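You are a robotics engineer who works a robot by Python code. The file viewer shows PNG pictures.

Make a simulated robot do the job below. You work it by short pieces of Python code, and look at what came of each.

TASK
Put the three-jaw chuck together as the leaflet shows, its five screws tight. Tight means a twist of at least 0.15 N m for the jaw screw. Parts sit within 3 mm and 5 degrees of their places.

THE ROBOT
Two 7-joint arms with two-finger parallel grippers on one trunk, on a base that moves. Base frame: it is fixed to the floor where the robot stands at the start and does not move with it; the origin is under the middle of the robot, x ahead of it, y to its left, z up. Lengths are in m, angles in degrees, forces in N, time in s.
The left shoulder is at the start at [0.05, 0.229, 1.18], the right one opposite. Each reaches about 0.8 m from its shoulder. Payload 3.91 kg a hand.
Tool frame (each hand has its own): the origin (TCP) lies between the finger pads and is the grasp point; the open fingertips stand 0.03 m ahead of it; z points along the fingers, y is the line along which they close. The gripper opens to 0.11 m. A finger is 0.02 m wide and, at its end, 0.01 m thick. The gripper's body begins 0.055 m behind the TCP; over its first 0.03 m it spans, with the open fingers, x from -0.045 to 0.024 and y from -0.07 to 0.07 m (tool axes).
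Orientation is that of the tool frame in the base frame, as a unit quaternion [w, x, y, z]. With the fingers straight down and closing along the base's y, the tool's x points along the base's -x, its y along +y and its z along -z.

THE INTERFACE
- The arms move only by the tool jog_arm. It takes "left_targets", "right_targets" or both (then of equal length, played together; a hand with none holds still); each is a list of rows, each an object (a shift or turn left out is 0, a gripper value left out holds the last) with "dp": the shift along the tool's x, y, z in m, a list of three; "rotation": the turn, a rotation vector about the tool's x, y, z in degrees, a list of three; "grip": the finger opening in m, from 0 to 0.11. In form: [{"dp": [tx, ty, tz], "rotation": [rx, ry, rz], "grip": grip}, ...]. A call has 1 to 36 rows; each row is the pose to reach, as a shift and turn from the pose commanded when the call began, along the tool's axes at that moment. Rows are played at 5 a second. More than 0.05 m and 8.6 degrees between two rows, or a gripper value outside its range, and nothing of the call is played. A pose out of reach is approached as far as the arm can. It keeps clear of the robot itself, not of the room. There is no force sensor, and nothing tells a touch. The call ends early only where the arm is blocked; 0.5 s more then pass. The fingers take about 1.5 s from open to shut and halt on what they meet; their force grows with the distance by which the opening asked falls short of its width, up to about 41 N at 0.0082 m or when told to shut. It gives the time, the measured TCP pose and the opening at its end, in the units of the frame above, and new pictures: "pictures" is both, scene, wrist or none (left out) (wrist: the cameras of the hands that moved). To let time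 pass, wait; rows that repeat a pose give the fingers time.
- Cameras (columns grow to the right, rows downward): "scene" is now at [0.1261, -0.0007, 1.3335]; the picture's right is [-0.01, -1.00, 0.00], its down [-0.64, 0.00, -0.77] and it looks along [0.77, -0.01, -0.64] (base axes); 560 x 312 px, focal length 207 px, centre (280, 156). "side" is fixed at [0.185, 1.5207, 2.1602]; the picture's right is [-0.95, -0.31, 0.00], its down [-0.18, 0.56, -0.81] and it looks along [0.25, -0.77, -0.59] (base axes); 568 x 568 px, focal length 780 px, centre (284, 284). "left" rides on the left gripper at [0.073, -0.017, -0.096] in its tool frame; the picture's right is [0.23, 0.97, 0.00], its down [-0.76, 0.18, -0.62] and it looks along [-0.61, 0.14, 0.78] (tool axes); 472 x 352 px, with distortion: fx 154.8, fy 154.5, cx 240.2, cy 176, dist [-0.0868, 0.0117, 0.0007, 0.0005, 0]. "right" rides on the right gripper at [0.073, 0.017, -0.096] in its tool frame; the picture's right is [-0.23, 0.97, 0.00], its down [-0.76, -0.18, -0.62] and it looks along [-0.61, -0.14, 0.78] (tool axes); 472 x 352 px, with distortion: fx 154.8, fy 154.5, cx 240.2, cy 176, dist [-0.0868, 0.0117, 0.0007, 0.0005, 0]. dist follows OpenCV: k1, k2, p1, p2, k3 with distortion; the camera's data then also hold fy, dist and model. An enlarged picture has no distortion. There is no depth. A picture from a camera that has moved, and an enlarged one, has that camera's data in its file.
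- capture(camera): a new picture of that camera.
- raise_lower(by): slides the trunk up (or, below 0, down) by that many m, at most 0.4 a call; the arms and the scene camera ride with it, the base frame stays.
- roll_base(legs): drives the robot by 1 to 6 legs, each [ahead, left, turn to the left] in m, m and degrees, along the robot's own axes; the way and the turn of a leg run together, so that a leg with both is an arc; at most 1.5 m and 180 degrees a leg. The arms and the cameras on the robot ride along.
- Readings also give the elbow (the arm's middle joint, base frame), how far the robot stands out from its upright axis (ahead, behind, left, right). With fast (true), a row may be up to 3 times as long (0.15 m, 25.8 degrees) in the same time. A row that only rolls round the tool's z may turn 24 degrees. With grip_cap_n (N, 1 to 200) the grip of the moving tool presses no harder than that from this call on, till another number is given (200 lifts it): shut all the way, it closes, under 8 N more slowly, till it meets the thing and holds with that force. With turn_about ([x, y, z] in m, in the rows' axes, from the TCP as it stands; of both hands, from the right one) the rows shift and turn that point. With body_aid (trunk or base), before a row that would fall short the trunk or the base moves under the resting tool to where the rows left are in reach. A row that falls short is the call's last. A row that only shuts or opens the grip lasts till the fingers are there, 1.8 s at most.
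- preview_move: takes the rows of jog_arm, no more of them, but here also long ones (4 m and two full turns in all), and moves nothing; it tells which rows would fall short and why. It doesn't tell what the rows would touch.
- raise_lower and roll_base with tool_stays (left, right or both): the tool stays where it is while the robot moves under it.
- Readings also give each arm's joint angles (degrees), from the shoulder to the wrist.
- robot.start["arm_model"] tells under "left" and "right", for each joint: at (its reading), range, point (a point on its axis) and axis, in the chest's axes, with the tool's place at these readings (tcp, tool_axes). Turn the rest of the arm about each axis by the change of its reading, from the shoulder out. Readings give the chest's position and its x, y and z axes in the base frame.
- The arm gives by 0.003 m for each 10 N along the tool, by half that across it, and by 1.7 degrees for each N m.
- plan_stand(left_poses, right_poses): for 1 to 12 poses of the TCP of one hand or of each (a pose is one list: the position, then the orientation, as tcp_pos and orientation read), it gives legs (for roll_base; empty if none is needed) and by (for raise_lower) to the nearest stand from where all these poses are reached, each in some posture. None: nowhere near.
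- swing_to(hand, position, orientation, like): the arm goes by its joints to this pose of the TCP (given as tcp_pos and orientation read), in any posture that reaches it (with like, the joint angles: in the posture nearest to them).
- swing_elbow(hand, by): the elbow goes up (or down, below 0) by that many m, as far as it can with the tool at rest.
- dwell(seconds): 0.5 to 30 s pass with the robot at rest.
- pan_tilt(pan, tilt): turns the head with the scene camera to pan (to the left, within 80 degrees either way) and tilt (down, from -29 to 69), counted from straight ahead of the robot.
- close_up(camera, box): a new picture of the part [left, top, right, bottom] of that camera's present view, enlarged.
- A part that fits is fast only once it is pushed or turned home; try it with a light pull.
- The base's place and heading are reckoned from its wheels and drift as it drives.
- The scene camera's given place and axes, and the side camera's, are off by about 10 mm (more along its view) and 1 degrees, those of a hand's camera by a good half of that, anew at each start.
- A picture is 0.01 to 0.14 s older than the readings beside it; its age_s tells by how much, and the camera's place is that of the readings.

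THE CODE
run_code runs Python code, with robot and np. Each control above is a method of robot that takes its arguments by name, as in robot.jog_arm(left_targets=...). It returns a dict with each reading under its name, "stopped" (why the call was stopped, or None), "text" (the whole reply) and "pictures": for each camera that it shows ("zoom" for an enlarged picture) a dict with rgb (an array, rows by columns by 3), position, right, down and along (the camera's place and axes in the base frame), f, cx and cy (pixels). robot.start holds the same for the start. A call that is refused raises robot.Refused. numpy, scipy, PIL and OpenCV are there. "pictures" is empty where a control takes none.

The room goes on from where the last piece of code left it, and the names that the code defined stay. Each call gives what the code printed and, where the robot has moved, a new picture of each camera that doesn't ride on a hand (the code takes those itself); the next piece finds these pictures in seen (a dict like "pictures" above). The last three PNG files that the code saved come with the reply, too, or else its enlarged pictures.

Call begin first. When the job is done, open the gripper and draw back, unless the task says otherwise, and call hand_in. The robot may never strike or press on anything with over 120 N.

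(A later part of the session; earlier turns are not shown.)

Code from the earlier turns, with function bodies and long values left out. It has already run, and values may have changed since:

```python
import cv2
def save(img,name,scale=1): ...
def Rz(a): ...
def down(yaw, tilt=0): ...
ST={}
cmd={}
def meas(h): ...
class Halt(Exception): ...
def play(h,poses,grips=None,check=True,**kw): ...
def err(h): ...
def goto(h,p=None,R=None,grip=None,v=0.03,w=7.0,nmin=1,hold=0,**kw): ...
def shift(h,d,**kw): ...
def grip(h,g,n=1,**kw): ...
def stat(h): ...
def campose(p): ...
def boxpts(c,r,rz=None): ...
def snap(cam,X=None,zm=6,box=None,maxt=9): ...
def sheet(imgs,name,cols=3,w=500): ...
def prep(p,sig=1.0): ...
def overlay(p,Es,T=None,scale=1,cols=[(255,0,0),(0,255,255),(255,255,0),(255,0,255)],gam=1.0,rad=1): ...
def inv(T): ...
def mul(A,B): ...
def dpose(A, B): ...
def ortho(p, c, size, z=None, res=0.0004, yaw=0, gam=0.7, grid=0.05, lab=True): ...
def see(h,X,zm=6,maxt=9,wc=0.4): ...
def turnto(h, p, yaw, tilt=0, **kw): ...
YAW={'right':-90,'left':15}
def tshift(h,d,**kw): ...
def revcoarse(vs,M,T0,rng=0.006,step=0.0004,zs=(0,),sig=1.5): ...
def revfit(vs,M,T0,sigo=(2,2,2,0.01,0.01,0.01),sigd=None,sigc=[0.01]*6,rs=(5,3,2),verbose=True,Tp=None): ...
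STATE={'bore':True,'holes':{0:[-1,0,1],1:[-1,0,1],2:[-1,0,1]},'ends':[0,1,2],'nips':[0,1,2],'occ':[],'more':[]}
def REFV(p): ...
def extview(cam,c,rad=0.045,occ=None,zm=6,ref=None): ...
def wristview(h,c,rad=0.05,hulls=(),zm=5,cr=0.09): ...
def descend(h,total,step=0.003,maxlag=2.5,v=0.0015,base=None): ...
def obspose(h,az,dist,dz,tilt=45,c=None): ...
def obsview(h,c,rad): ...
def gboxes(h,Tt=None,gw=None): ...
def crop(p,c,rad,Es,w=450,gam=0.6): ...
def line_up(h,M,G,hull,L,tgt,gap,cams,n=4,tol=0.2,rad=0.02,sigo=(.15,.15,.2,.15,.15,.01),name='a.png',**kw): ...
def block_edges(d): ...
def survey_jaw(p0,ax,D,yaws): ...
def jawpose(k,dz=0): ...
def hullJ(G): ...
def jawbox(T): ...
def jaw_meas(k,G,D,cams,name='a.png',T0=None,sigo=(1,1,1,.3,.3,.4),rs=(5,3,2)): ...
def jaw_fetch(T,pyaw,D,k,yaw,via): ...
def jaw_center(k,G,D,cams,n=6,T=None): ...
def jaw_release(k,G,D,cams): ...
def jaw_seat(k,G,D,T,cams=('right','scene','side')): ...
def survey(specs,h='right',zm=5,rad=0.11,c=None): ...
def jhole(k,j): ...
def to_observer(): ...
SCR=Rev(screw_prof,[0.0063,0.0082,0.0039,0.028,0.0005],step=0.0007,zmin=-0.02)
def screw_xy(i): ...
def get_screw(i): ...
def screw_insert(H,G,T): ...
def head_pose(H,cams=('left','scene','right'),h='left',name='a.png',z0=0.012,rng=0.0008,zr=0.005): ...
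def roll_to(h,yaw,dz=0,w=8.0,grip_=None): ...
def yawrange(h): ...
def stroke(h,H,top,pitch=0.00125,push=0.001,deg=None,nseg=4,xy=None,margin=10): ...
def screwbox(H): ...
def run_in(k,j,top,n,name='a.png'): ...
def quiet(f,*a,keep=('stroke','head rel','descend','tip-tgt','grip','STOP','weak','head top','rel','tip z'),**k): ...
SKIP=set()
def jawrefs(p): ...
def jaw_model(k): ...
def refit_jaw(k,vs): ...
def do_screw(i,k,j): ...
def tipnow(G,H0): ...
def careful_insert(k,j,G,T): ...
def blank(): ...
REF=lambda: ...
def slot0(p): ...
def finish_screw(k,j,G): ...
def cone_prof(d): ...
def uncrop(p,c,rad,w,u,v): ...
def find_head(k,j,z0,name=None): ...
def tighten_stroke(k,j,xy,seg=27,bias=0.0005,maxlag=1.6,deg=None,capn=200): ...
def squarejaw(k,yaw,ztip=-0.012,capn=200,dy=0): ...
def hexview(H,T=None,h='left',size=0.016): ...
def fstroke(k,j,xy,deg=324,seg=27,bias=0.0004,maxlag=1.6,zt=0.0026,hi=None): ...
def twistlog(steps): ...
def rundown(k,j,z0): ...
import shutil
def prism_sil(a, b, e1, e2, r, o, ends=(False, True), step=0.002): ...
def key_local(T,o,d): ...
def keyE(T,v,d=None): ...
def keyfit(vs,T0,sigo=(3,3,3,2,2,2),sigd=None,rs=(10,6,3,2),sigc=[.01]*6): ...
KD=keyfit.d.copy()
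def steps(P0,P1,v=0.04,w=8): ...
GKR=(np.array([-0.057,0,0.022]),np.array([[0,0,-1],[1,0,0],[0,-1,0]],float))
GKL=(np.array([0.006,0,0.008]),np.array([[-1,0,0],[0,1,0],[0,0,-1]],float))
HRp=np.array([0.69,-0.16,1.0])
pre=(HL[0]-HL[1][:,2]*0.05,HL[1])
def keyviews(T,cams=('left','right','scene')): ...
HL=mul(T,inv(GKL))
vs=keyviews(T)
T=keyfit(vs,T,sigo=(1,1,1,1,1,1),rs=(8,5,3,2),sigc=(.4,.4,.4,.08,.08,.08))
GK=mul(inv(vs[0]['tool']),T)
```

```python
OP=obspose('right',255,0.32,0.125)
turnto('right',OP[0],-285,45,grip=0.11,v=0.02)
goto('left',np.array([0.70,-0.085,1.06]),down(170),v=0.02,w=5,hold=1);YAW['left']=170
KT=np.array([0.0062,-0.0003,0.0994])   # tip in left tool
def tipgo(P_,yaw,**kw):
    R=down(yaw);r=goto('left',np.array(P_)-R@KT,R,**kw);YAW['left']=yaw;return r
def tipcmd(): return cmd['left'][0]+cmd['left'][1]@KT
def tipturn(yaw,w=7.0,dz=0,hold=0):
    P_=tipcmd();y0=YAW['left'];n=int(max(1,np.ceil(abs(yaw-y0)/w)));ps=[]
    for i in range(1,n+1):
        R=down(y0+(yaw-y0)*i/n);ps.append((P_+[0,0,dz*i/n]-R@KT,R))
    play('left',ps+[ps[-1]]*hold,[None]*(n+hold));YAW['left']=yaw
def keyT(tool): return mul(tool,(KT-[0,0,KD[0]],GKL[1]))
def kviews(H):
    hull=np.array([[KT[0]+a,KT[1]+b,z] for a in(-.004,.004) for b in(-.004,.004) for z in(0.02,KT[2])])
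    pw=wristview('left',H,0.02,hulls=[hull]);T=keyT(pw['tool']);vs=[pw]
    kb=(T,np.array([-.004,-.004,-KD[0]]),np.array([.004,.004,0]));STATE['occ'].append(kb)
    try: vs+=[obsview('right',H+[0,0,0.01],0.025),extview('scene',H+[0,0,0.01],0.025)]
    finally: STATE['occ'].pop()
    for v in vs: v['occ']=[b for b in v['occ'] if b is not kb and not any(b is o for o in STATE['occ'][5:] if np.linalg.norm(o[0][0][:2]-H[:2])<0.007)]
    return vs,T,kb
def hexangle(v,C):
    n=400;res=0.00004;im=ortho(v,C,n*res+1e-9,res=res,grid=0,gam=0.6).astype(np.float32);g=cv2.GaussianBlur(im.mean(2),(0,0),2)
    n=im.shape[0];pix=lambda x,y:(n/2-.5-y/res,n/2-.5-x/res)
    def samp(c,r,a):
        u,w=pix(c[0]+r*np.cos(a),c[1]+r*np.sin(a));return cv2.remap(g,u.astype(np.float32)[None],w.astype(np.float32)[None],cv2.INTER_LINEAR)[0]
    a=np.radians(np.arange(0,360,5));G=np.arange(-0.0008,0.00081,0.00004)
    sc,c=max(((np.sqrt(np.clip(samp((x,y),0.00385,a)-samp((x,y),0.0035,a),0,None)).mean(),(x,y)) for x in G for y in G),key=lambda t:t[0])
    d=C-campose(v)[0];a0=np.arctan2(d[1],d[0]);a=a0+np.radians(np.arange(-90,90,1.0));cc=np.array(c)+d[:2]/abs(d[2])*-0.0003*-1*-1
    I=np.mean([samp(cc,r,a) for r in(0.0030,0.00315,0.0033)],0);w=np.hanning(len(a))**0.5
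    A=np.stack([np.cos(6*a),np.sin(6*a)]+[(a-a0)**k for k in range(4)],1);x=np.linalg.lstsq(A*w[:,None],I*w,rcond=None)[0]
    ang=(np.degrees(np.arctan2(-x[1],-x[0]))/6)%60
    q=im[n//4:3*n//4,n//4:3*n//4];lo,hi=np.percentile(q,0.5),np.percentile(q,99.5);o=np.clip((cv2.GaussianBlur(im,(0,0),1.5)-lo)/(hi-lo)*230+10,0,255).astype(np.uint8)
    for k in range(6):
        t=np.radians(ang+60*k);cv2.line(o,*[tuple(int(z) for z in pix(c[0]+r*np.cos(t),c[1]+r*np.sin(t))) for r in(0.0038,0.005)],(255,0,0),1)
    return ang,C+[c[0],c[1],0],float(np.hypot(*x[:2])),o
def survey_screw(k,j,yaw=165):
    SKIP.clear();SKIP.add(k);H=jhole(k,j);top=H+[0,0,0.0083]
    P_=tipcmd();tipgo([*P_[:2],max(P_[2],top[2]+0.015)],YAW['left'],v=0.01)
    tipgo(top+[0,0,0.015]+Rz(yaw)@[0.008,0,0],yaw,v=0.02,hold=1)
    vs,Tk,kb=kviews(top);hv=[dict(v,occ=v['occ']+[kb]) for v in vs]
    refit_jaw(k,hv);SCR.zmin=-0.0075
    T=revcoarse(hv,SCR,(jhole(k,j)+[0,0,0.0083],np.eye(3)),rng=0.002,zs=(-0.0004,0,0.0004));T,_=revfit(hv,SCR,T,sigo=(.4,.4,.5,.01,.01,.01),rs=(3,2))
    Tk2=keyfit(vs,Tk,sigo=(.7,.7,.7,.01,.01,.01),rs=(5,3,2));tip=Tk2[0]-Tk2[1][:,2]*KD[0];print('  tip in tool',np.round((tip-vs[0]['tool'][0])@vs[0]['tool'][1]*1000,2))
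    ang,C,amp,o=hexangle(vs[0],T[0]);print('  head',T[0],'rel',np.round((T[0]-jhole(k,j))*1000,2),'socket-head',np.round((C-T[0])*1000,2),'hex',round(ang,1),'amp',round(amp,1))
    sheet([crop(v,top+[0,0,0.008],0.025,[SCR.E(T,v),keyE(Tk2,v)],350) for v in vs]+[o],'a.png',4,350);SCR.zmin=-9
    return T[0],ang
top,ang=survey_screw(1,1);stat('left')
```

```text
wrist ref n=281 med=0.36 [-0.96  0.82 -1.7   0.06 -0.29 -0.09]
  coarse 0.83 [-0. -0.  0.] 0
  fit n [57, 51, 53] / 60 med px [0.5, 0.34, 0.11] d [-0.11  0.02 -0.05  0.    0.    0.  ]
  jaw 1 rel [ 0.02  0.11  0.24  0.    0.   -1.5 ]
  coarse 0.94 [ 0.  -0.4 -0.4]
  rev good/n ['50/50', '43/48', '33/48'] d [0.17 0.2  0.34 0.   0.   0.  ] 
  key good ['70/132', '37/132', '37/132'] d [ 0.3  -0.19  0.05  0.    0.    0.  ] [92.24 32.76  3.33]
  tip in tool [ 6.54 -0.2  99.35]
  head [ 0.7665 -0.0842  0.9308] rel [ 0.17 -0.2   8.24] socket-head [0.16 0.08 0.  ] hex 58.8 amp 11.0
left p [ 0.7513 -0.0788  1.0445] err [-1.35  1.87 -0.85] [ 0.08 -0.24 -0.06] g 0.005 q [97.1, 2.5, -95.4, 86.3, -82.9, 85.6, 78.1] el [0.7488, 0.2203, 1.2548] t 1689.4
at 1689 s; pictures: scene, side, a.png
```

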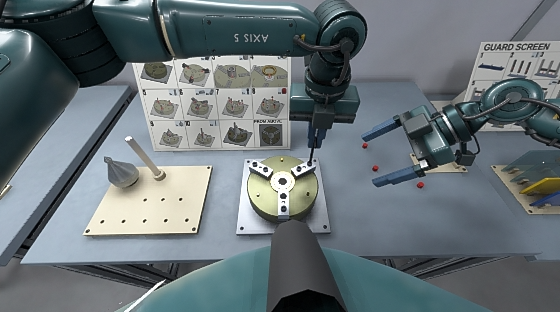

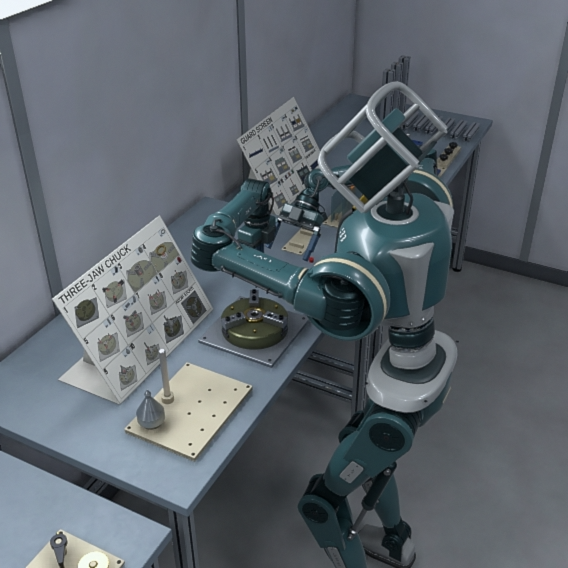

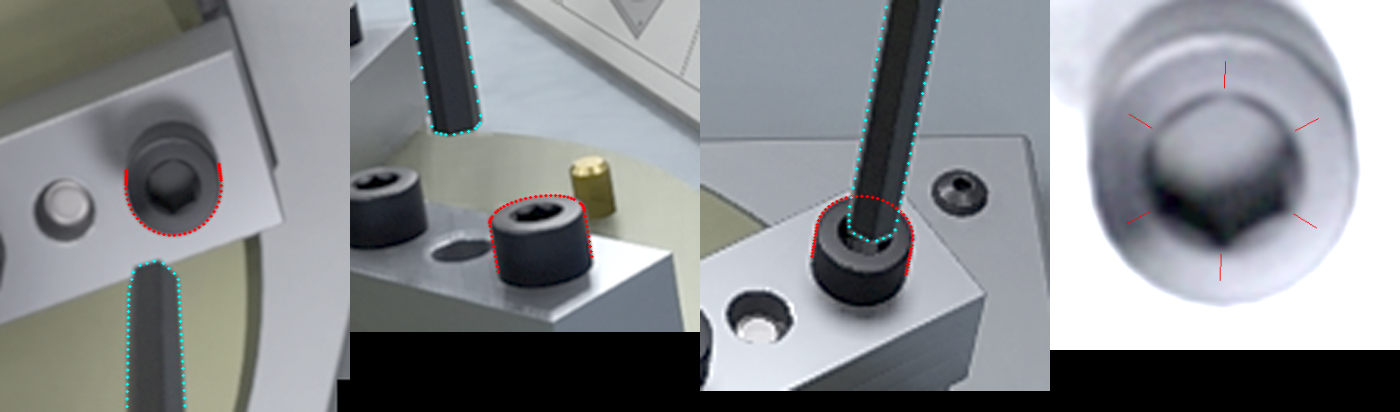

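```python
KT=np.array([0.0064,-0.0002,0.09935])
def keymeas(top,name='a.png',dz=0):
    vs,Tk,kb=kviews(top);hv=[dict(v,occ=v['occ']+[kb]) for v in vs];SCR.zmin=-0.0075
    T,_=revfit(hv,SCR,(top,np.eye(3)),sigo=(.4,.4,.1,.01,.01,.01),rs=(4,3,2),verbose=False);g=revfit.good
    hb=(T,np.array([-.0045,-.0045,-.008]),np.array([.0045,.0045,0]))
    Tk2=keyfit([dict(v,occ=v['occ']+[hb]) for v in vs],Tk,sigo=(.5,.5,.3,.01,.01,.01),rs=(4,3,2));tip=Tk2[0]-Tk2[1][:,2]*KD[0]
    if name: sheet([crop(v,top+[0,0,0.003],0.018,[SCR.E(T,v),keyE(Tk2,v)],330) for v in vs],name,3,330)
    SCR.zmin=-9;print('  head good',g,'moved',np.round((T[0]-top)*1000,2),'tip-head',np.round((tip-T[0])*1000,2),'tip in tool',np.round((tip-vs[0]['tool'][0])@vs[0]['tool'][1]*1000,2));return tip-T[0],T[0]
def keyalign(top,ang,near=170,gap=0.0015):
    yw=near+((ang-near+30)%60-30);tipturn(yw);tipgo(top+[0,0,0.005],yw,v=0.006,hold=1)
    for i in range(6):
        e,top2=keymeas(top)
        if np.hypot(*e[:2])<0.00022+0.00007*i and abs(e[2]-gap)<0.001: break
        if i==5: break
        g=0.9 if np.hypot(*e[:2])>0.0012 else 0.6
        shift('left',[-e[0]*g,-e[1]*g,(gap-e[2])*0.8 if abs(e[2]-gap)>0.0007 else 0],v=0.004,hold=1)
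    return e,top2
e,top=keyalign(top,ang)
zb=err('left')[0][2]
d,l=descend('left',e[2]+0.004,0.002,1.8)
e,_=keymeas(top)
```

```text
wrist ref n=304 med=0.29 [-0.29 -0.65 -1.55  0.11 -0.06  0.08]
  key good ['53/132', '46/132', '50/132'] d [ 0.15  0.06 -0.03  0.    0.    0.  ] [92.24 32.76  3.33]
  head good [32, 32, 30] moved [ 0.01 -0.06  0.09] tip-head [-0.05 -0.33  3.34] tip in tool [ 6.55 -0.27 99.38]
  wrist ref n=299 med=0.31 [-0.21 -0.7  -0.95  0.11 -0.07  0.08]
  key good ['54/132', '45/132', '49/132'] d [ 0.18  0.08 -0.09  0.    0.    0.  ] [92.24 32.76  3.33]
  head good [32, 29, 31] moved [-0.   -0.07  0.03] tip-head [ 0.11 -0.16  2.46] tip in tool [ 6.58 -0.28 99.44]
descend 6.0 lags [0.8, 1.1, 2.1]
  wrist ref n=295 med=0.30 [-0.55 -0.02 -0.93 -0.07 -0.17  0.06]
  key good ['43/132', '39/132', '53/132'] d [ 0.13  0.03 -0.09  0.    0.    0.  ] [92.24 32.76  3.33]
  head good [32, 24, 31] moved [0.01 0.02 0.05] tip-head [-0.1   0.14 -3.55] tip in tool [ 6.53 -0.23 99.44]
at 1694 s; pictures: scene, side, a.png
```

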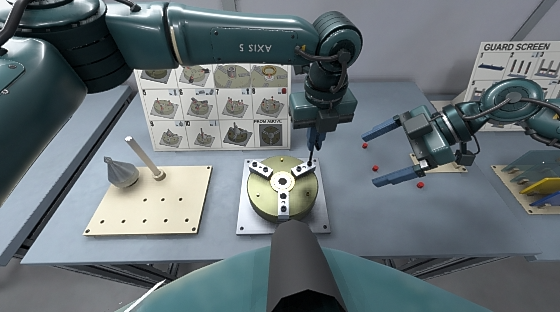

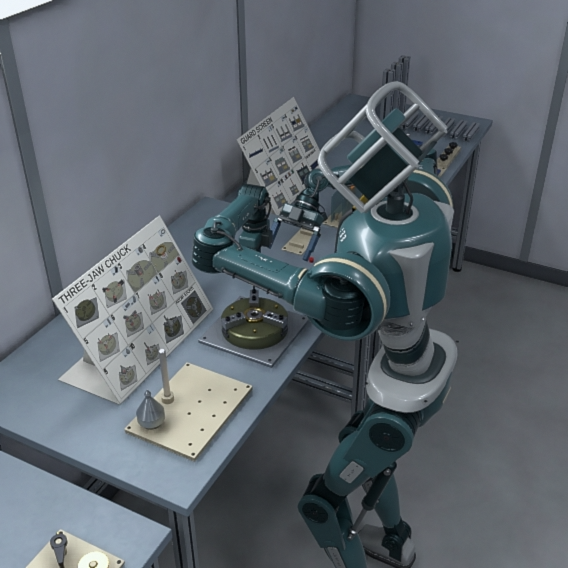

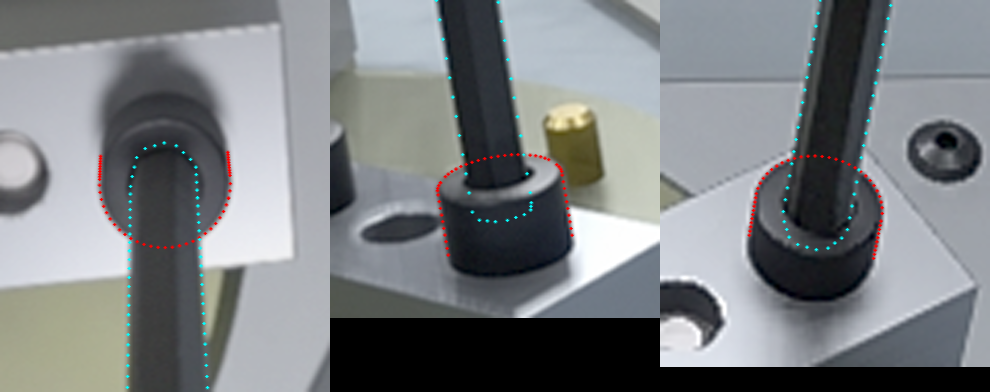

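```python
def torque(target=0.85,step=1.5,maxdeg=45):
    y0=YAW['left'];L=[];Z=[]
    while y0-YAW['left']<maxdeg:
        tipturn(YAW['left']-step,hold=1);e=err('left');L.append(round(float(e[1][2]),2));Z.append(round(float(e[0][2]),1))
        if len(L)>1 and (np.mean(L[-2:])>target or L[-1]>target+0.35): break
    print('turned',y0-YAW['left'],'lags',L,'z',Z,'gw',ST['left_grip_width']);return L
L=torque()
e,_=keymeas(top)
pw=see('left',boxpts(tipcmd()+[0,0,0.075],0.025,0.02),4);save(pw['rgb'],'b.png',600/pw['rgb'].shape[1])
```

```text
turned 45.0 lags [0.02, -0.09, 0.04, 0.16, 0.63, 0.4, 0.29, 0.18, 0.18, -0.28, -0.07, -0.3, 0.03, 0.14, 0.34, -0.14, 0.05, 0.39, -0.0, 0.08, -0.23, 0.07, 0.27, 0.07, 0.22, 0.28, 0.07, -0.13, -0.01, 0.36] z [0.2, 0.1, 0.1, -1.6, -1.6, -1.6, -1.6, -1.6, -1.6, -1.6, -1.6, -1.6, -1.6, -1.6, -0.8, -0.8, -0.8, -0.8, -1.3, -1.2, -1.1, -1.1, -1.1, -1.4, -1.4, -1.4, -0.5, -0.5, -0.5, -0.4] gw 0.0052
  wrist ref n=211 med=0.31 [ 0.04  1.07 -0.88 -0.18 -0.01  0.32]
  key good ['14/132', '38/132', '40/132'] d [ 0.1  -0.45  0.    0.    0.    0.  ] [92.24 32.76  3.33]
  head good [33, 23, 31] moved [-0.    0.41  0.2 ] tip-head [ 0.22  0.19 -3.57] tip in tool [ 6.79  0.05 99.35]
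at 1710 s; pictures: scene, side, a.png, b.png
```

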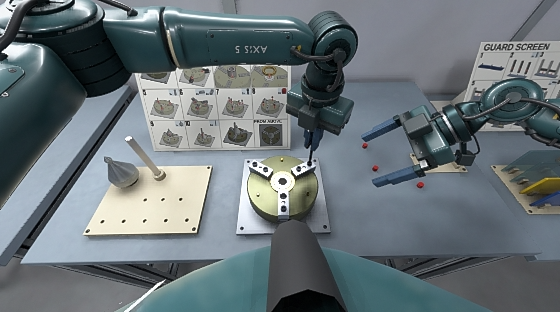

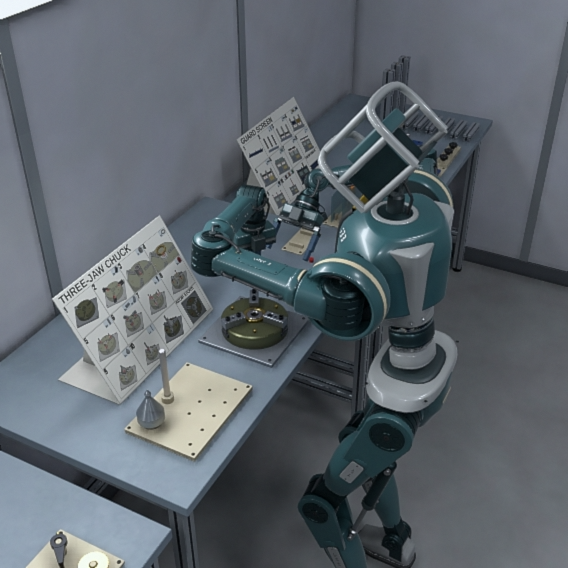

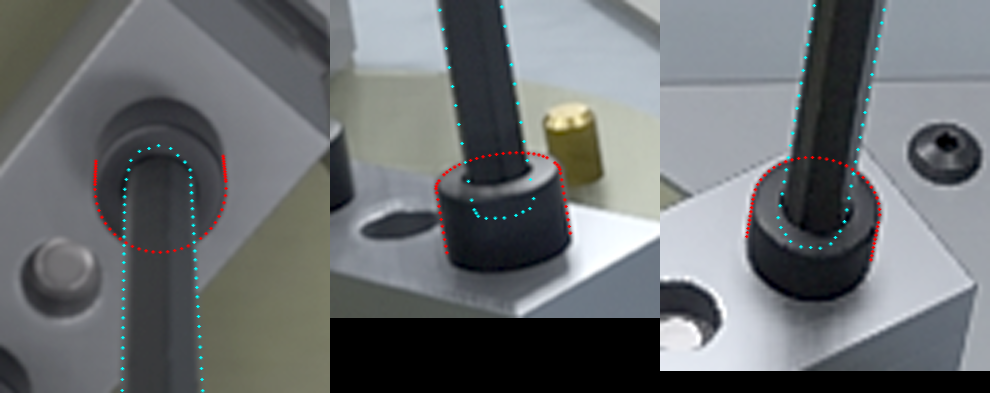

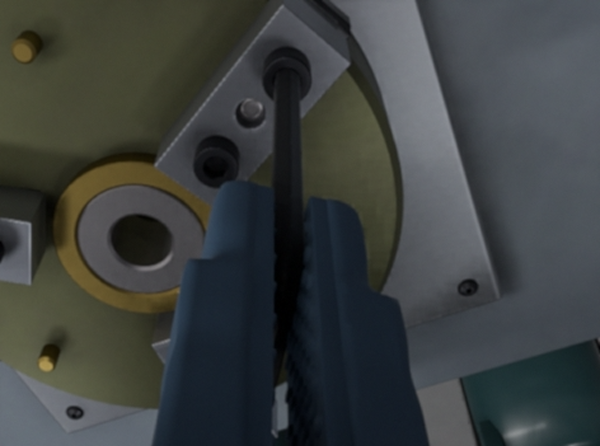

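```python
tipturn(YAW['left']+2,hold=1);print('yaw',YAW['left'])
shift('left',[0,0,0.008],v=0.002,hold=1);stat('left')
top,ang=survey_screw(1,1)
```

```text
yaw 135.84641543134063
left p [ 0.7628 -0.0783  1.028 ] err [ 1.    1.42 -7.72] [-0.08  0.4  -0.62] g 0.0054 q [94.6, 2.9, -95.6, 84.6, -84.6, 85.0, 46.6] el [0.7511, 0.2211, 1.2419] t 1711.9
  wrist ref n=277 med=0.36 [ 0.27  0.18 -1.33 -0.25 -0.07 -0.06]
  coarse 0.83 [ 0.3 -0.3  0. ] 0
  fit n [58, 52, 53] / 60 med px [0.46, 0.3, 0.11] d [-0.09  0.09  0.02  0.    0.   -0.16]
  jaw 1 rel [-0.25 -0.02  0.26  0.    0.   -1.66]
  coarse 0.95 [ 0.  -0.4 -0.4]
  rev good/n ['50/50', '44/48', '33/49'] d [0.13 0.22 0.36 0.   0.   0.  ] 
  key good ['64/132', '30/132', '44/132'] d [-0.27 -0.28 -1.38  0.    0.    0.  ] [92.24 32.76  3.33]
  tip in tool [  6.21   0.13 100.73]
  head [ 0.7666 -0.0844  0.9309] rel [ 0.13 -0.18  8.26] socket-head [0.12 0.04 0.  ] hex 19.8 amp 8.5
at 1714 s; pictures: scene, side, a.png
```

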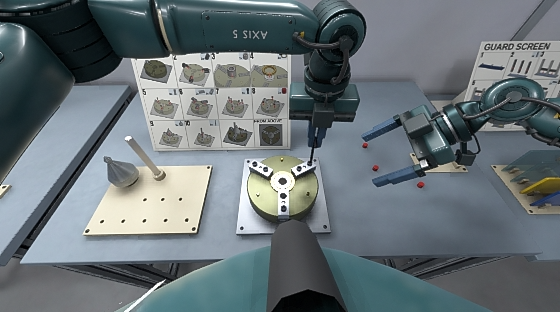

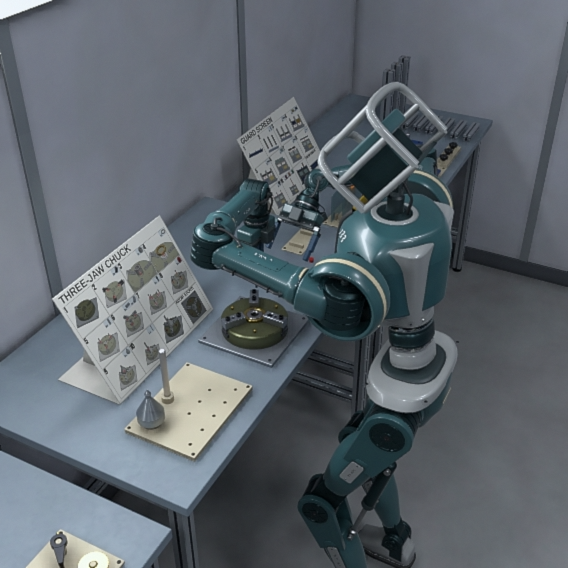

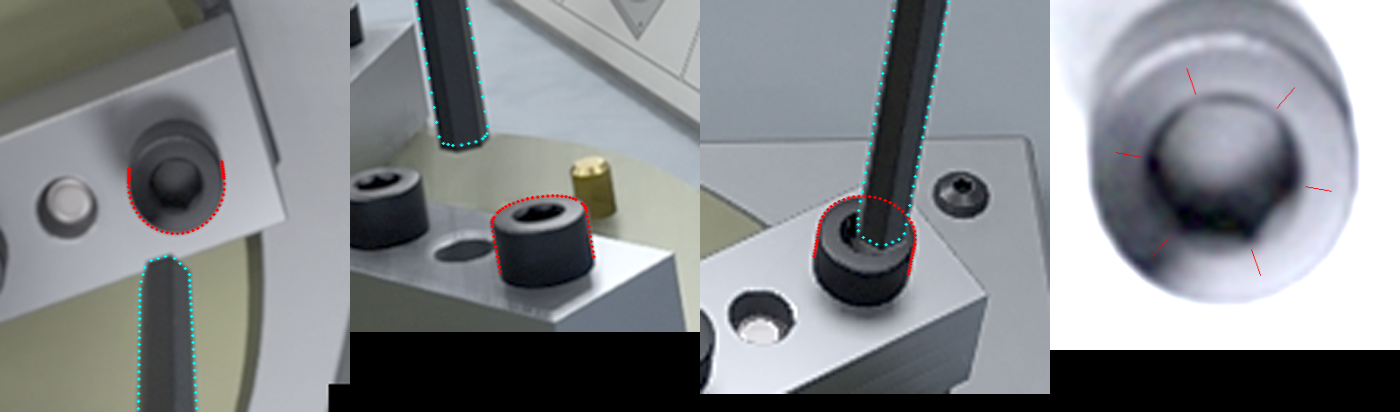

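```python
KT=np.array([0.0062,0.0001,0.1007])
def camlag():
    hull=np.array([[KT[0]+a,KT[1]+b,z] for a in(-.004,.004) for b in(-.004,.004) for z in(0.02,KT[2])])
    p=quiet(wristview,'left',tipcmd(),0.02,[hull]);p=p[0] if isinstance(p,tuple) else p
    return dpose(cmd['left'],p['tool'])
import time;t0=time.time()
for i in range(10):
    tipturn(YAW['left']-3,hold=1);d=camlag();print(round(YAW['left'],1),np.round(d,2),np.round(err('left')[1],2),ST['left_joint angles'][6])
print(time.time()-t0);blank()
```

```text
162 [ 0.33  0.72 -1.43 -0.25 -0.07 -0.12] [-0.24 -0.08 -0.19] 74.5

159 [ 0.01  0.4  -0.74 -0.26 -0.06  0.16] [-0.25 -0.07  0.13] 71.8

156 [-0.02  0.19 -1.36 -0.27 -0.06  0.08] [-0.25 -0.06  0.1 ] 68.8

153 [ 0.07  0.96 -1.51 -0.28 -0.05 -0.03] [-0.25 -0.06 -0.18] 65.6

150 [ 0.05  0.96 -1.47 -0.09 -0.04 -0.15] [ 0.    0.   -0.27] 62.5

147 [-0.12  0.8  -1.7  -0.01 -0.    0.22] [0.14 0.08 0.12] 59.9

144 [-0.21  0.52 -1.67 -0.04 -0.03  0.05] [ 0.11 -0.04 -0.  ] 56.8

141 [ 0.76  0.73 -1.84 -0.03 -0.03 -0.04] [ 0.15  0.07 -0.15] 53.5

138 [ 0.33  0.93 -0.98 -0.03 -0.09 -0.08] [ 0.11 -0.04 -0.2 ] 50.5

135 [ 0.4   0.65 -1.05 -0.01 -0.06 -0.03] [ 0.15  0.06 -0.18] 47.5
46.25115203857422
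at 1720 s; pictures: scene, side, z.png
```

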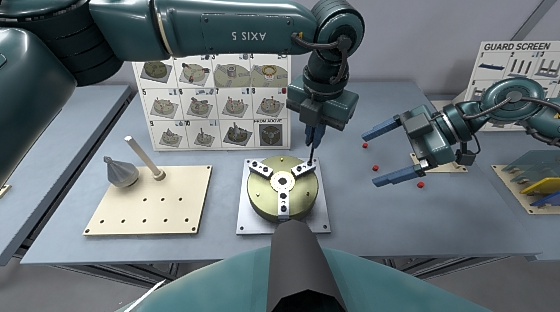

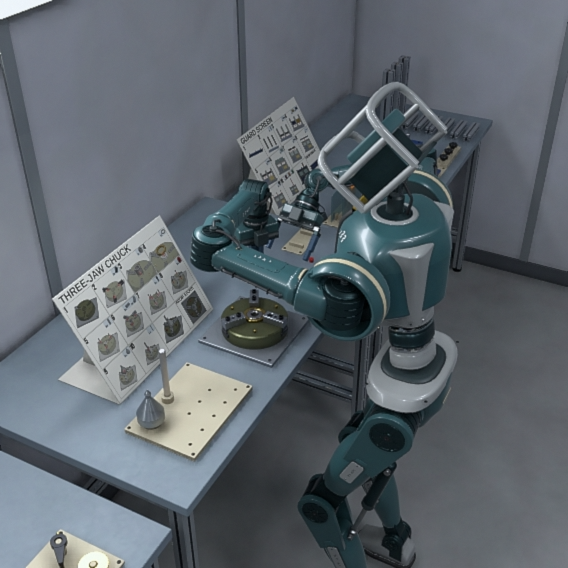

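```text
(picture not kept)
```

```python
e,top=keyalign(top,ang,near=195)
def keyin(e,depth=0.004):
    z0=meas('left')[0][2];want=e[2]+depth
    shift('left',[0,0,-want],v=0.0015,hold=1);got=z0-meas('left')[0][2];print('in by',round((got-e[2])*1000,1),'zerr',round(err('left')[0][2],1));return got-e[2]
keyin(e)
e,_=keymeas(top)
L=torque(target=0.55,step=3,maxdeg=60)
print(np.round(camlag(),2))
e,_=keymeas(top)
```

```text
wrist ref n=295 med=0.34 [-0.31 -0.2  -0.66 -0.    0.06 -0.2 ]
  key good ['57/132', '45/132', '46/132'] d [-0.1   0.11 -0.94  0.    0.    0.  ] [92.24 32.76  3.33]
  head good [33, 40, 30] moved [-0.02  0.01 -0.  ] tip-head [-0.48 -0.13  3.39] tip in tool [  6.15  -0.03 101.64]
  wrist ref n=295 med=0.32 [ 0.28 -0.58 -0.53  0.02  0.06 -0.24]
  key good ['56/132', '45/132', '45/132'] d [-0.04  0.16 -0.91  0.    0.    0.  ] [92.24 32.76  3.33]
  head good [32, 33, 29] moved [-0.02  0.01 -0.02] tip-head [ 0.45 -0.35  2.06] tip in tool [  6.22  -0.06 101.61]
  wrist ref n=294 med=0.33 [ 0.45 -0.83 -0.69  0.03  0.04 -0.25]
  key good ['56/132', '43/132', '44/132'] d [ 0.01  0.17 -0.93  0.    0.    0.  ] [92.24 32.76  3.33]
  head good [32, 32, 29] moved [-0.01 -0.    0.04] tip-head [ 0.43 -0.35  1.83] tip in tool [  6.27  -0.05 101.63]
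  wrist ref n=290 med=0.34 [-0.23  0.24 -0.8  -0.03  0.01 -0.24]
  key good ['56/132', '44/132', '49/132'] d [ 0.03  0.2  -0.88  0.    0.    0.  ] [92.24 32.76  3.33]
  head good [34, 35, 28] moved [-0.03  0.04  0.06] tip-head [-0.42  0.82  1.75] tip in tool [  6.29  -0.07 101.58]
  wrist ref n=292 med=0.33 [-0.35  0.67 -0.72  0.01  0.02 -0.24]
  key good ['55/132', '44/132', '48/132'] d [ 0.04  0.21 -0.85  0.    0.    0.  ] [92.24 32.76  3.33]
  head good [34, 35, 28] moved [-0.03  0.03  0.06] tip-head [-0.3   0.84  1.86] tip in tool [  6.31  -0.09 101.55]
  wrist ref n=290 med=0.36 [-0.    0.34 -0.79  0.03  0.03 -0.26]
  key good ['55/132', '41/132', '47/132'] d [-0.02  0.18 -0.95  0.    0.    0.  ] [92.24 32.76  3.33]
  head good [33, 32, 29] moved [-0.   -0.01  0.07] tip-head [0.13 0.07 1.68] tip in tool [  6.24  -0.08 101.65]
in by 5.8 zerr -1.6
  wrist ref n=293 med=0.36 [ 0.04  0.43 -1.02  0.04  0.02 -0.23]
  key good ['49/132', '38/132', '37/132'] d [-0.01  0.22  0.    0.    0.    0.  ] [92.24 32.76  3.33]
  head good [33, 25, 28] moved [-0.02 -0.    0.02] tip-head [ 0.23  0.2  -3.3 ] tip in tool [  6.26  -0.11 100.7 ]
turned 60.0 lags [0.19, 0.42, 0.07, -0.04, 0.32, 0.11, 0.13, 0.04, 0.17, 0.18, 0.19, -0.05, 0.17, 0.15, -0.02, 0.04, 0.2, 0.2, 0.19, 0.18] z [-1.7, -1.7, -1.7, -1.7, -0.6, -0.6, -0.2, -0.2, -0.2, -0.8, -0.8, -1.0, -1.0, -0.9, 0.6, 0.6, 0.6, -0.4, -0.4, -0.6] gw 0.0068

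[-0.35  0.61 -0.64  0.04  0.1   0.22]
  wrist ref n=228 med=0.33 [-0.36  0.61 -0.65  0.04  0.11  0.22]
  key good ['30/132', '38/132', '32/132'] d [ 0.63  0.1  -0.    0.    0.    0.  ] [92.24 32.76  3.33]
  head good [32, 28, 31] moved [0.09 0.19 0.08] tip-head [ 0.21  0.12 -3.  ] tip in tool [  6.62  -0.38 100.7 ]
at 1737 s; pictures: scene, side, a.png
```

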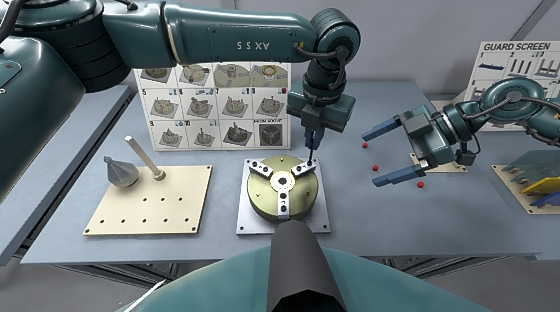

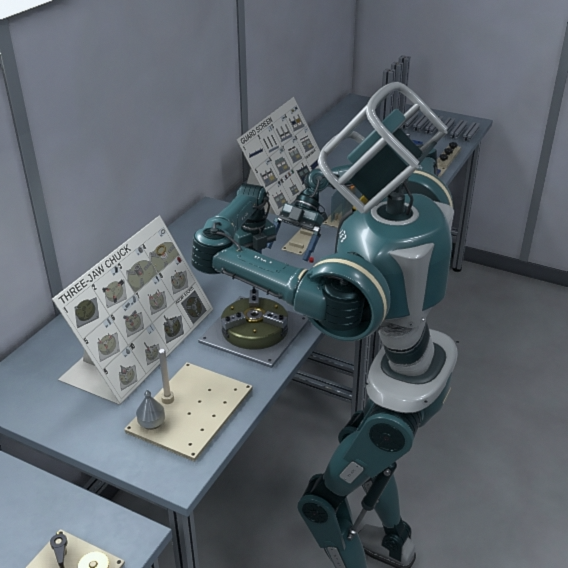

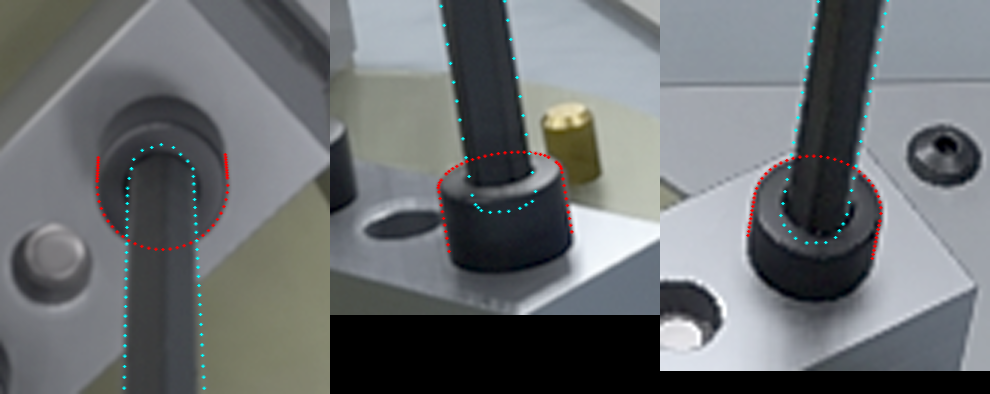

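```python
def handlook():
    T=keyT(meas('left'));X=boxpts(T[0]+[0,0,-0.012],0.04,0.03);vs=[]
    for c in('left','right','scene'):
        p=see(c,X,6,maxt=9) if c!='scene' else snap(c,X,6)
        prep(p);vs.append(p)
    return T,vs
T,vs=handlook()
sheet([overlay(v,[keyE(T,v)],scale=520/v['rgb'].shape[1],gam=0.6) for v in vs],'a.png',3,520);stat('left')
```

```text
left p [ 0.7613 -0.0802  1.0288] err [-0.84  0.67 -0.6 ] [0.15 0.07 0.18] g 0.0068 q [95.8, 2.1, -96.7, 83.8, -83.4, 84.4, 51.0] el [0.7456, 0.2164, 1.2486] t 1737.3
at 1737 s; pictures: a.png
```

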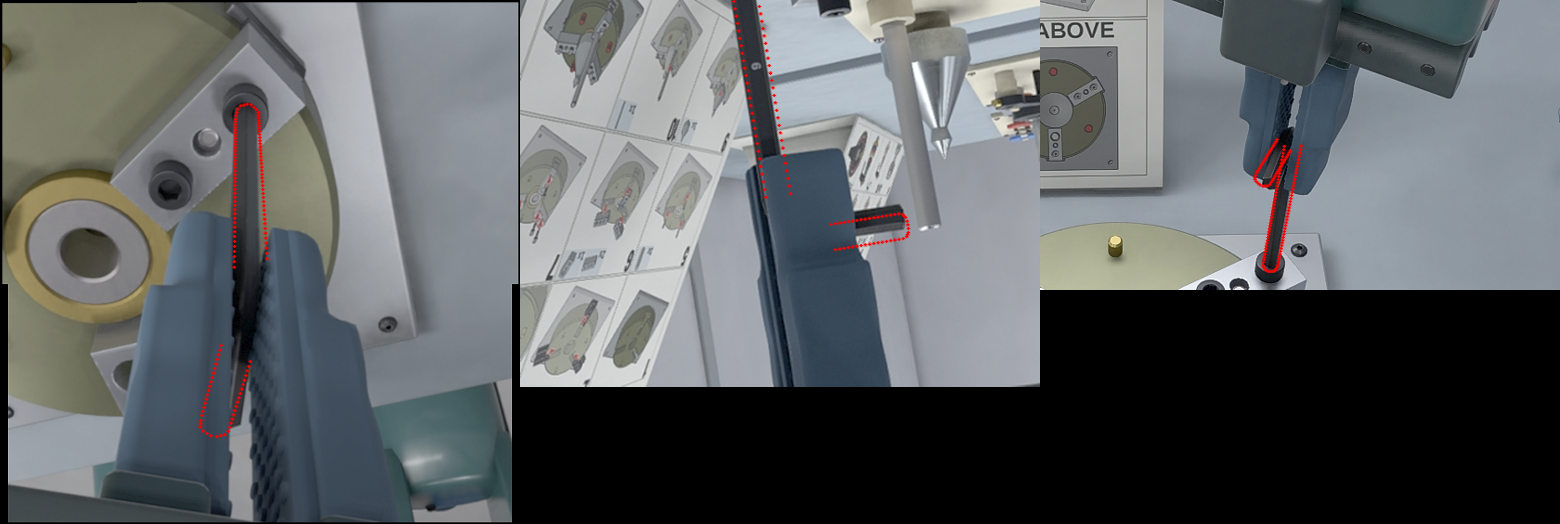

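```python
for i in range(12):
    tipturn(YAW['left']+1,hold=1);e=err('left');print(round(YAW['left'],1),np.round(e[1][2],2),np.round(e[0],1),ST['left_grip_width'],ST['left_joint angles'][6])
T,vs=handlook()
sheet([overlay(v,[keyE(T,v)],scale=520/v['rgb'].shape[1],gam=0.6) for v in vs],'a.png',3,520)
```

```text
140.8 -0.6 [-1.   0.8 -0.6] 0.0067 51.6
141.8 -0.63 [-1.1  0.9 -0.6] 0.0062 52.7
142.8 -0.39 [-0.8  1.  -0.6] 0.006 53.8
143.8 -0.56 [-0.9  1.2 -0.6] 0.0056 54.8
144.8 -0.58 [-0.2  1.4 -0.6] 0.0055 55.5
145.8 -0.39 [-0.6  1.4 -0.6] 0.0054 56.8
146.8 -0.66 [-0.6  0.9 -0.7] 0.0051 57.5
147.8 -0.61 [ 0.5  0.6 -0.4] 0.005 58.8
148.8 -0.77 [ 0.5  0.5 -0.4] 0.005 59.7
149.8 -0.58 [-0.  -0.3 -0.7] 0.005 60.3
150.8 -0.63 [-0.3 -0.2 -0.8] 0.005 61.4
151.8 0.04 [-0.3 -0.2 -0.9] 0.005 63.1
at 1744 s; pictures: scene, side, a.png
```

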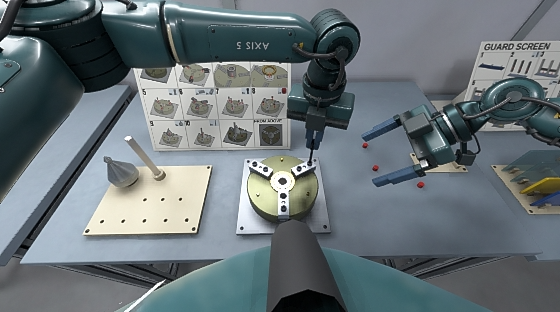

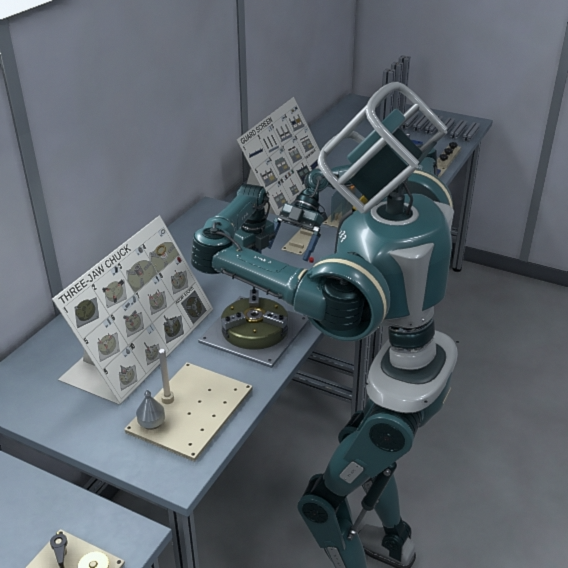

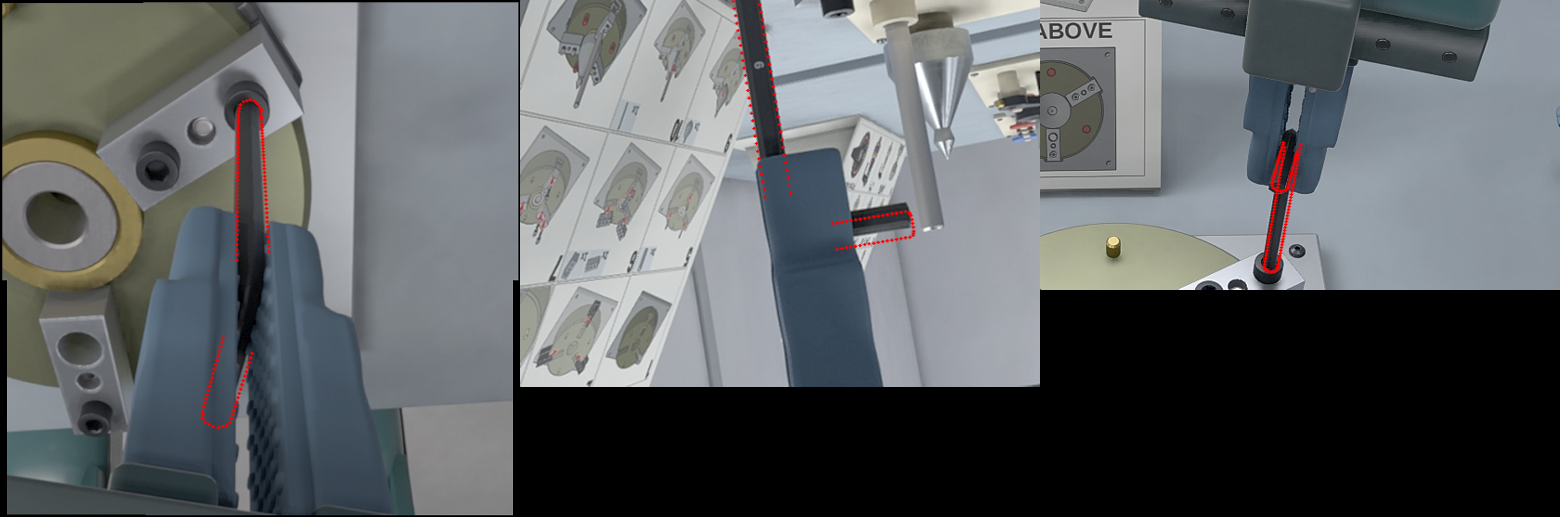

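```python
def keyout():
    z0=meas('left')[0][2];c0=cmd['left'][0][2];lg=[]
    for i in range(12):
        got=meas('left')[0][2]-z0;lag=(cmd['left'][0][2]-c0)-got
        if got>0.0065: break
        if lag>0.0017: tipturn(YAW['left']+1.5,hold=1)
        else: shift('left',[0,0,0.002],v=0.002,hold=1)
        lg.append(round(float((cmd['left'][0][2]-c0-(meas('left')[0][2]-z0))*1000),1))
    else: raise Halt('key stuck %s'%lg)
    print('out',lg,'yaw',round(YAW['left'],1))
keyout()
top,ang=survey_screw(1,1)
```

```text
out [0.9, 1.1, -0.5, -0.1] yaw 151.8
  wrist ref n=277 med=0.35 [ 0.04 -0.12 -2.03 -0.22  0.05  0.06]
  coarse 0.83 [ 0.3 -0.   0. ] -1
  fit n [58, 52, 52] / 60 med px [0.52, 0.27, 0.08] d [-0.15 -0.01 -0.05  0.    0.    0.66]
  jaw 1 rel [-0.32 -0.16  0.21  0.    0.   -2.  ]
  coarse 0.95 [ 0.  -0.4  0. ]
  rev good/n ['50/50', '41/48', '28/49'] d [0.04 0.22 0.09 0.   0.   0.  ] 
  key good ['69/132', '38/132', '51/132'] d [ 0.14  0.2  -0.63  0.    0.    0.  ] [92.24 32.76  3.33]
  tip in tool [  6.29  -0.13 101.33]
  head [ 0.7666 -0.0845  0.931 ] rel [ 0.04 -0.18  8.39] socket-head [0.16 0.08 0.  ] hex 34.1 amp 8.6
at 1747 s; pictures: scene, side, a.png
```

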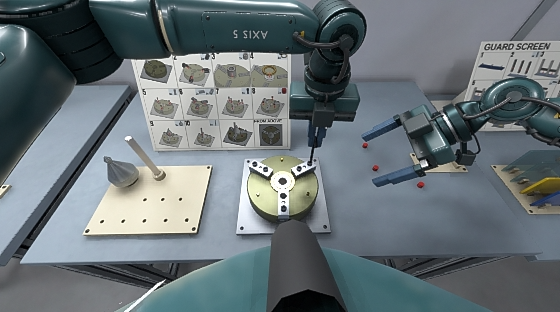

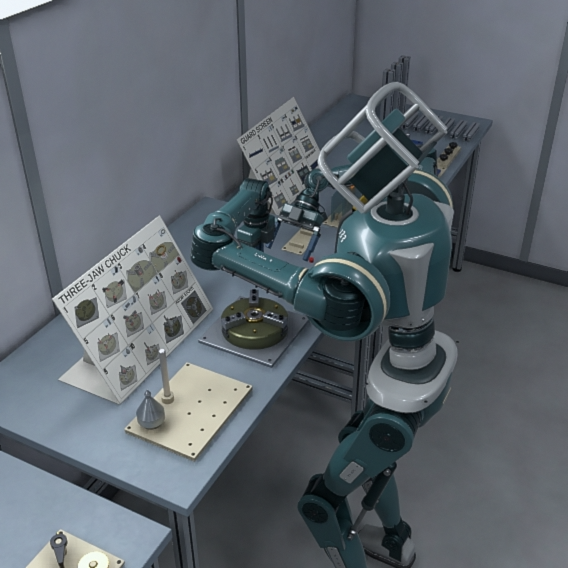

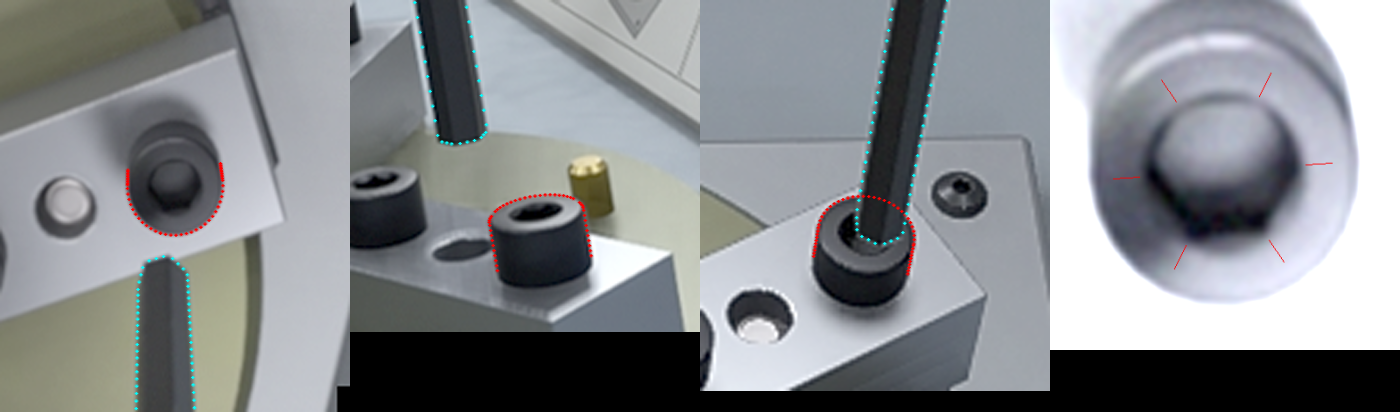

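```python
KT=np.array([0.00627,-0.0001,0.1014])
def keyturn(step=4,maxdeg=110,dg=0.0008):
    y0=YAW['left'];g0=ST['left_grip_width'];Gs=[];L=[]
    while y0-YAW['left']<maxdeg:
        tipturn(YAW['left']-step,hold=1);Gs.append(round(ST['left_grip_width']*1000,1));L.append(round(float(err('left')[1][2]),1))
        if ST['left_grip_width']-g0>=dg-1e-6: break
    print('turned',round(y0-YAW['left']),'gw',Gs,'lag',L);return ST['left_grip_width']-g0>=dg-1e-6
def backoff():
    Gs=[]
    for i in range(8):
        tipturn(YAW['left']+2,hold=1);Gs.append(round(ST['left_grip_width']*1000,1))
        if Gs[-1]<=5.05: break
    tipturn(YAW['left']+3.5,hold=1);print('back',Gs)
KEYLOG={}
def keyscrew(k,j,near=215):
    top,a0=quiet(survey_screw,k,j,keep=('head [','tip in','jaw','weak'));shutil.copy('a.png','b.png')
    e,top=quiet(keyalign,top,a0,near,keep=('tip-head',))
    if np.hypot(*e[:2])>0.0006: raise Halt('not lined up')
    keyin(e);e,_=quiet(keymeas,top,'c.png',keep=('tip-head',))
    if e[2]>-0.0025: raise Halt('not in')
    y0=YAW['left'];ok=keyturn();backoff();keyout()
    top,a1=quiet(survey_screw,k,j,keep=('head [','tip in','jaw','weak'));KEYLOG[k,j]=(ok,a0,a1);print('hex',round(a0,1),'->',round(a1,1),'ok',ok)
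keyscrew(1,-1)
```

```text
jaw 1 rel [-0.2  -0.21  0.18  0.    0.   -1.98]
  tip in tool [  6.28  -0.14 101.33]
  head [ 0.7562 -0.0542  0.9308] rel [-0.69 -0.35  8.28] socket-head [0.2  0.16 0.  ] hex 8.2 amp 10.2
  head good [33, 33, 30] moved [ 0.   -0.   -0.07] tip-head [-0.46 -0.76  3.21] tip in tool [  6.28  -0.16 101.61]
  head good [32, 32, 31] moved [ 0.01  0.   -0.12] tip-head [ 0.25 -0.49  2.08] tip in tool [  6.21  -0.18 101.6 ]
  head good [32, 30, 30] moved [ 0.01  0.01 -0.11] tip-head [ 0.04 -0.57  1.76] tip in tool [  6.32  -0.19 101.8 ]
  head good [33, 31, 31] moved [ 0.    0.01 -0.14] tip-head [0.28 0.38 1.72] tip in tool [  6.3   -0.2  101.87]
  head good [34, 33, 31] moved [-0.    0.   -0.14] tip-head [0.26 0.44 1.99] tip in tool [  6.23  -0.17 101.6 ]
  head good [33, 31, 31] moved [-0.01 -0.   -0.15] tip-head [0.25 0.41 2.  ] tip in tool [  6.28  -0.19 101.57]
in by 4.2 zerr -1.0
  head good [33, 24, 30] moved [ 0.03 -0.01 -0.04] tip-head [ 0.03  0.12 -4.02] tip in tool [  6.29  -0.2  101.4 ]
turned 80 gw [5.0, 5.0, 5.1, 5.1, 5.1, 5.1, 5.1, 5.1, 5.1, 5.1, 5.1, 5.3, 5.3, 5.3, 5.3, 5.3, 5.4, 5.4, 5.4, 5.8] lag [0.2, 0.2, 0.4, 0.3, 0.3, 0.4, 0.1, 0.3, -0.1, -0.1, 0.2, 0.2, 0.1, 0.2, 0.1, 0.5, 0.2, 0.2, -0.2, 0.2]
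back [5.3, 5.5, 5.4, 5.4, 5.4, 5.4, 5.4, 5.4]
Traceback (most recent call last):
  File "code140", line 23, in <module>
    keyscrew(1,-1)
    ~~~~~~~~^^^^^^
  File "code140", line 21, in keyscrew
    y0=YAW['left'];ok=keyturn();backoff();keyout()
                                          ~~~~~~^^
  File "code139", line 9, in keyout
    else: raise Halt('key stuck %s'%lg)
          ^^^^^^^^^^^^^^^^^^^^^^^^^^^^^
Halt: key stuck [2.0, 0.8, 2.8, 2.7, 2.5, 2.3, 4.6, 4.6, 4.5, 3.7, 3.7, 3.7]
at 1777 s; pictures: scene, side, b.png, a.png, c.png
```

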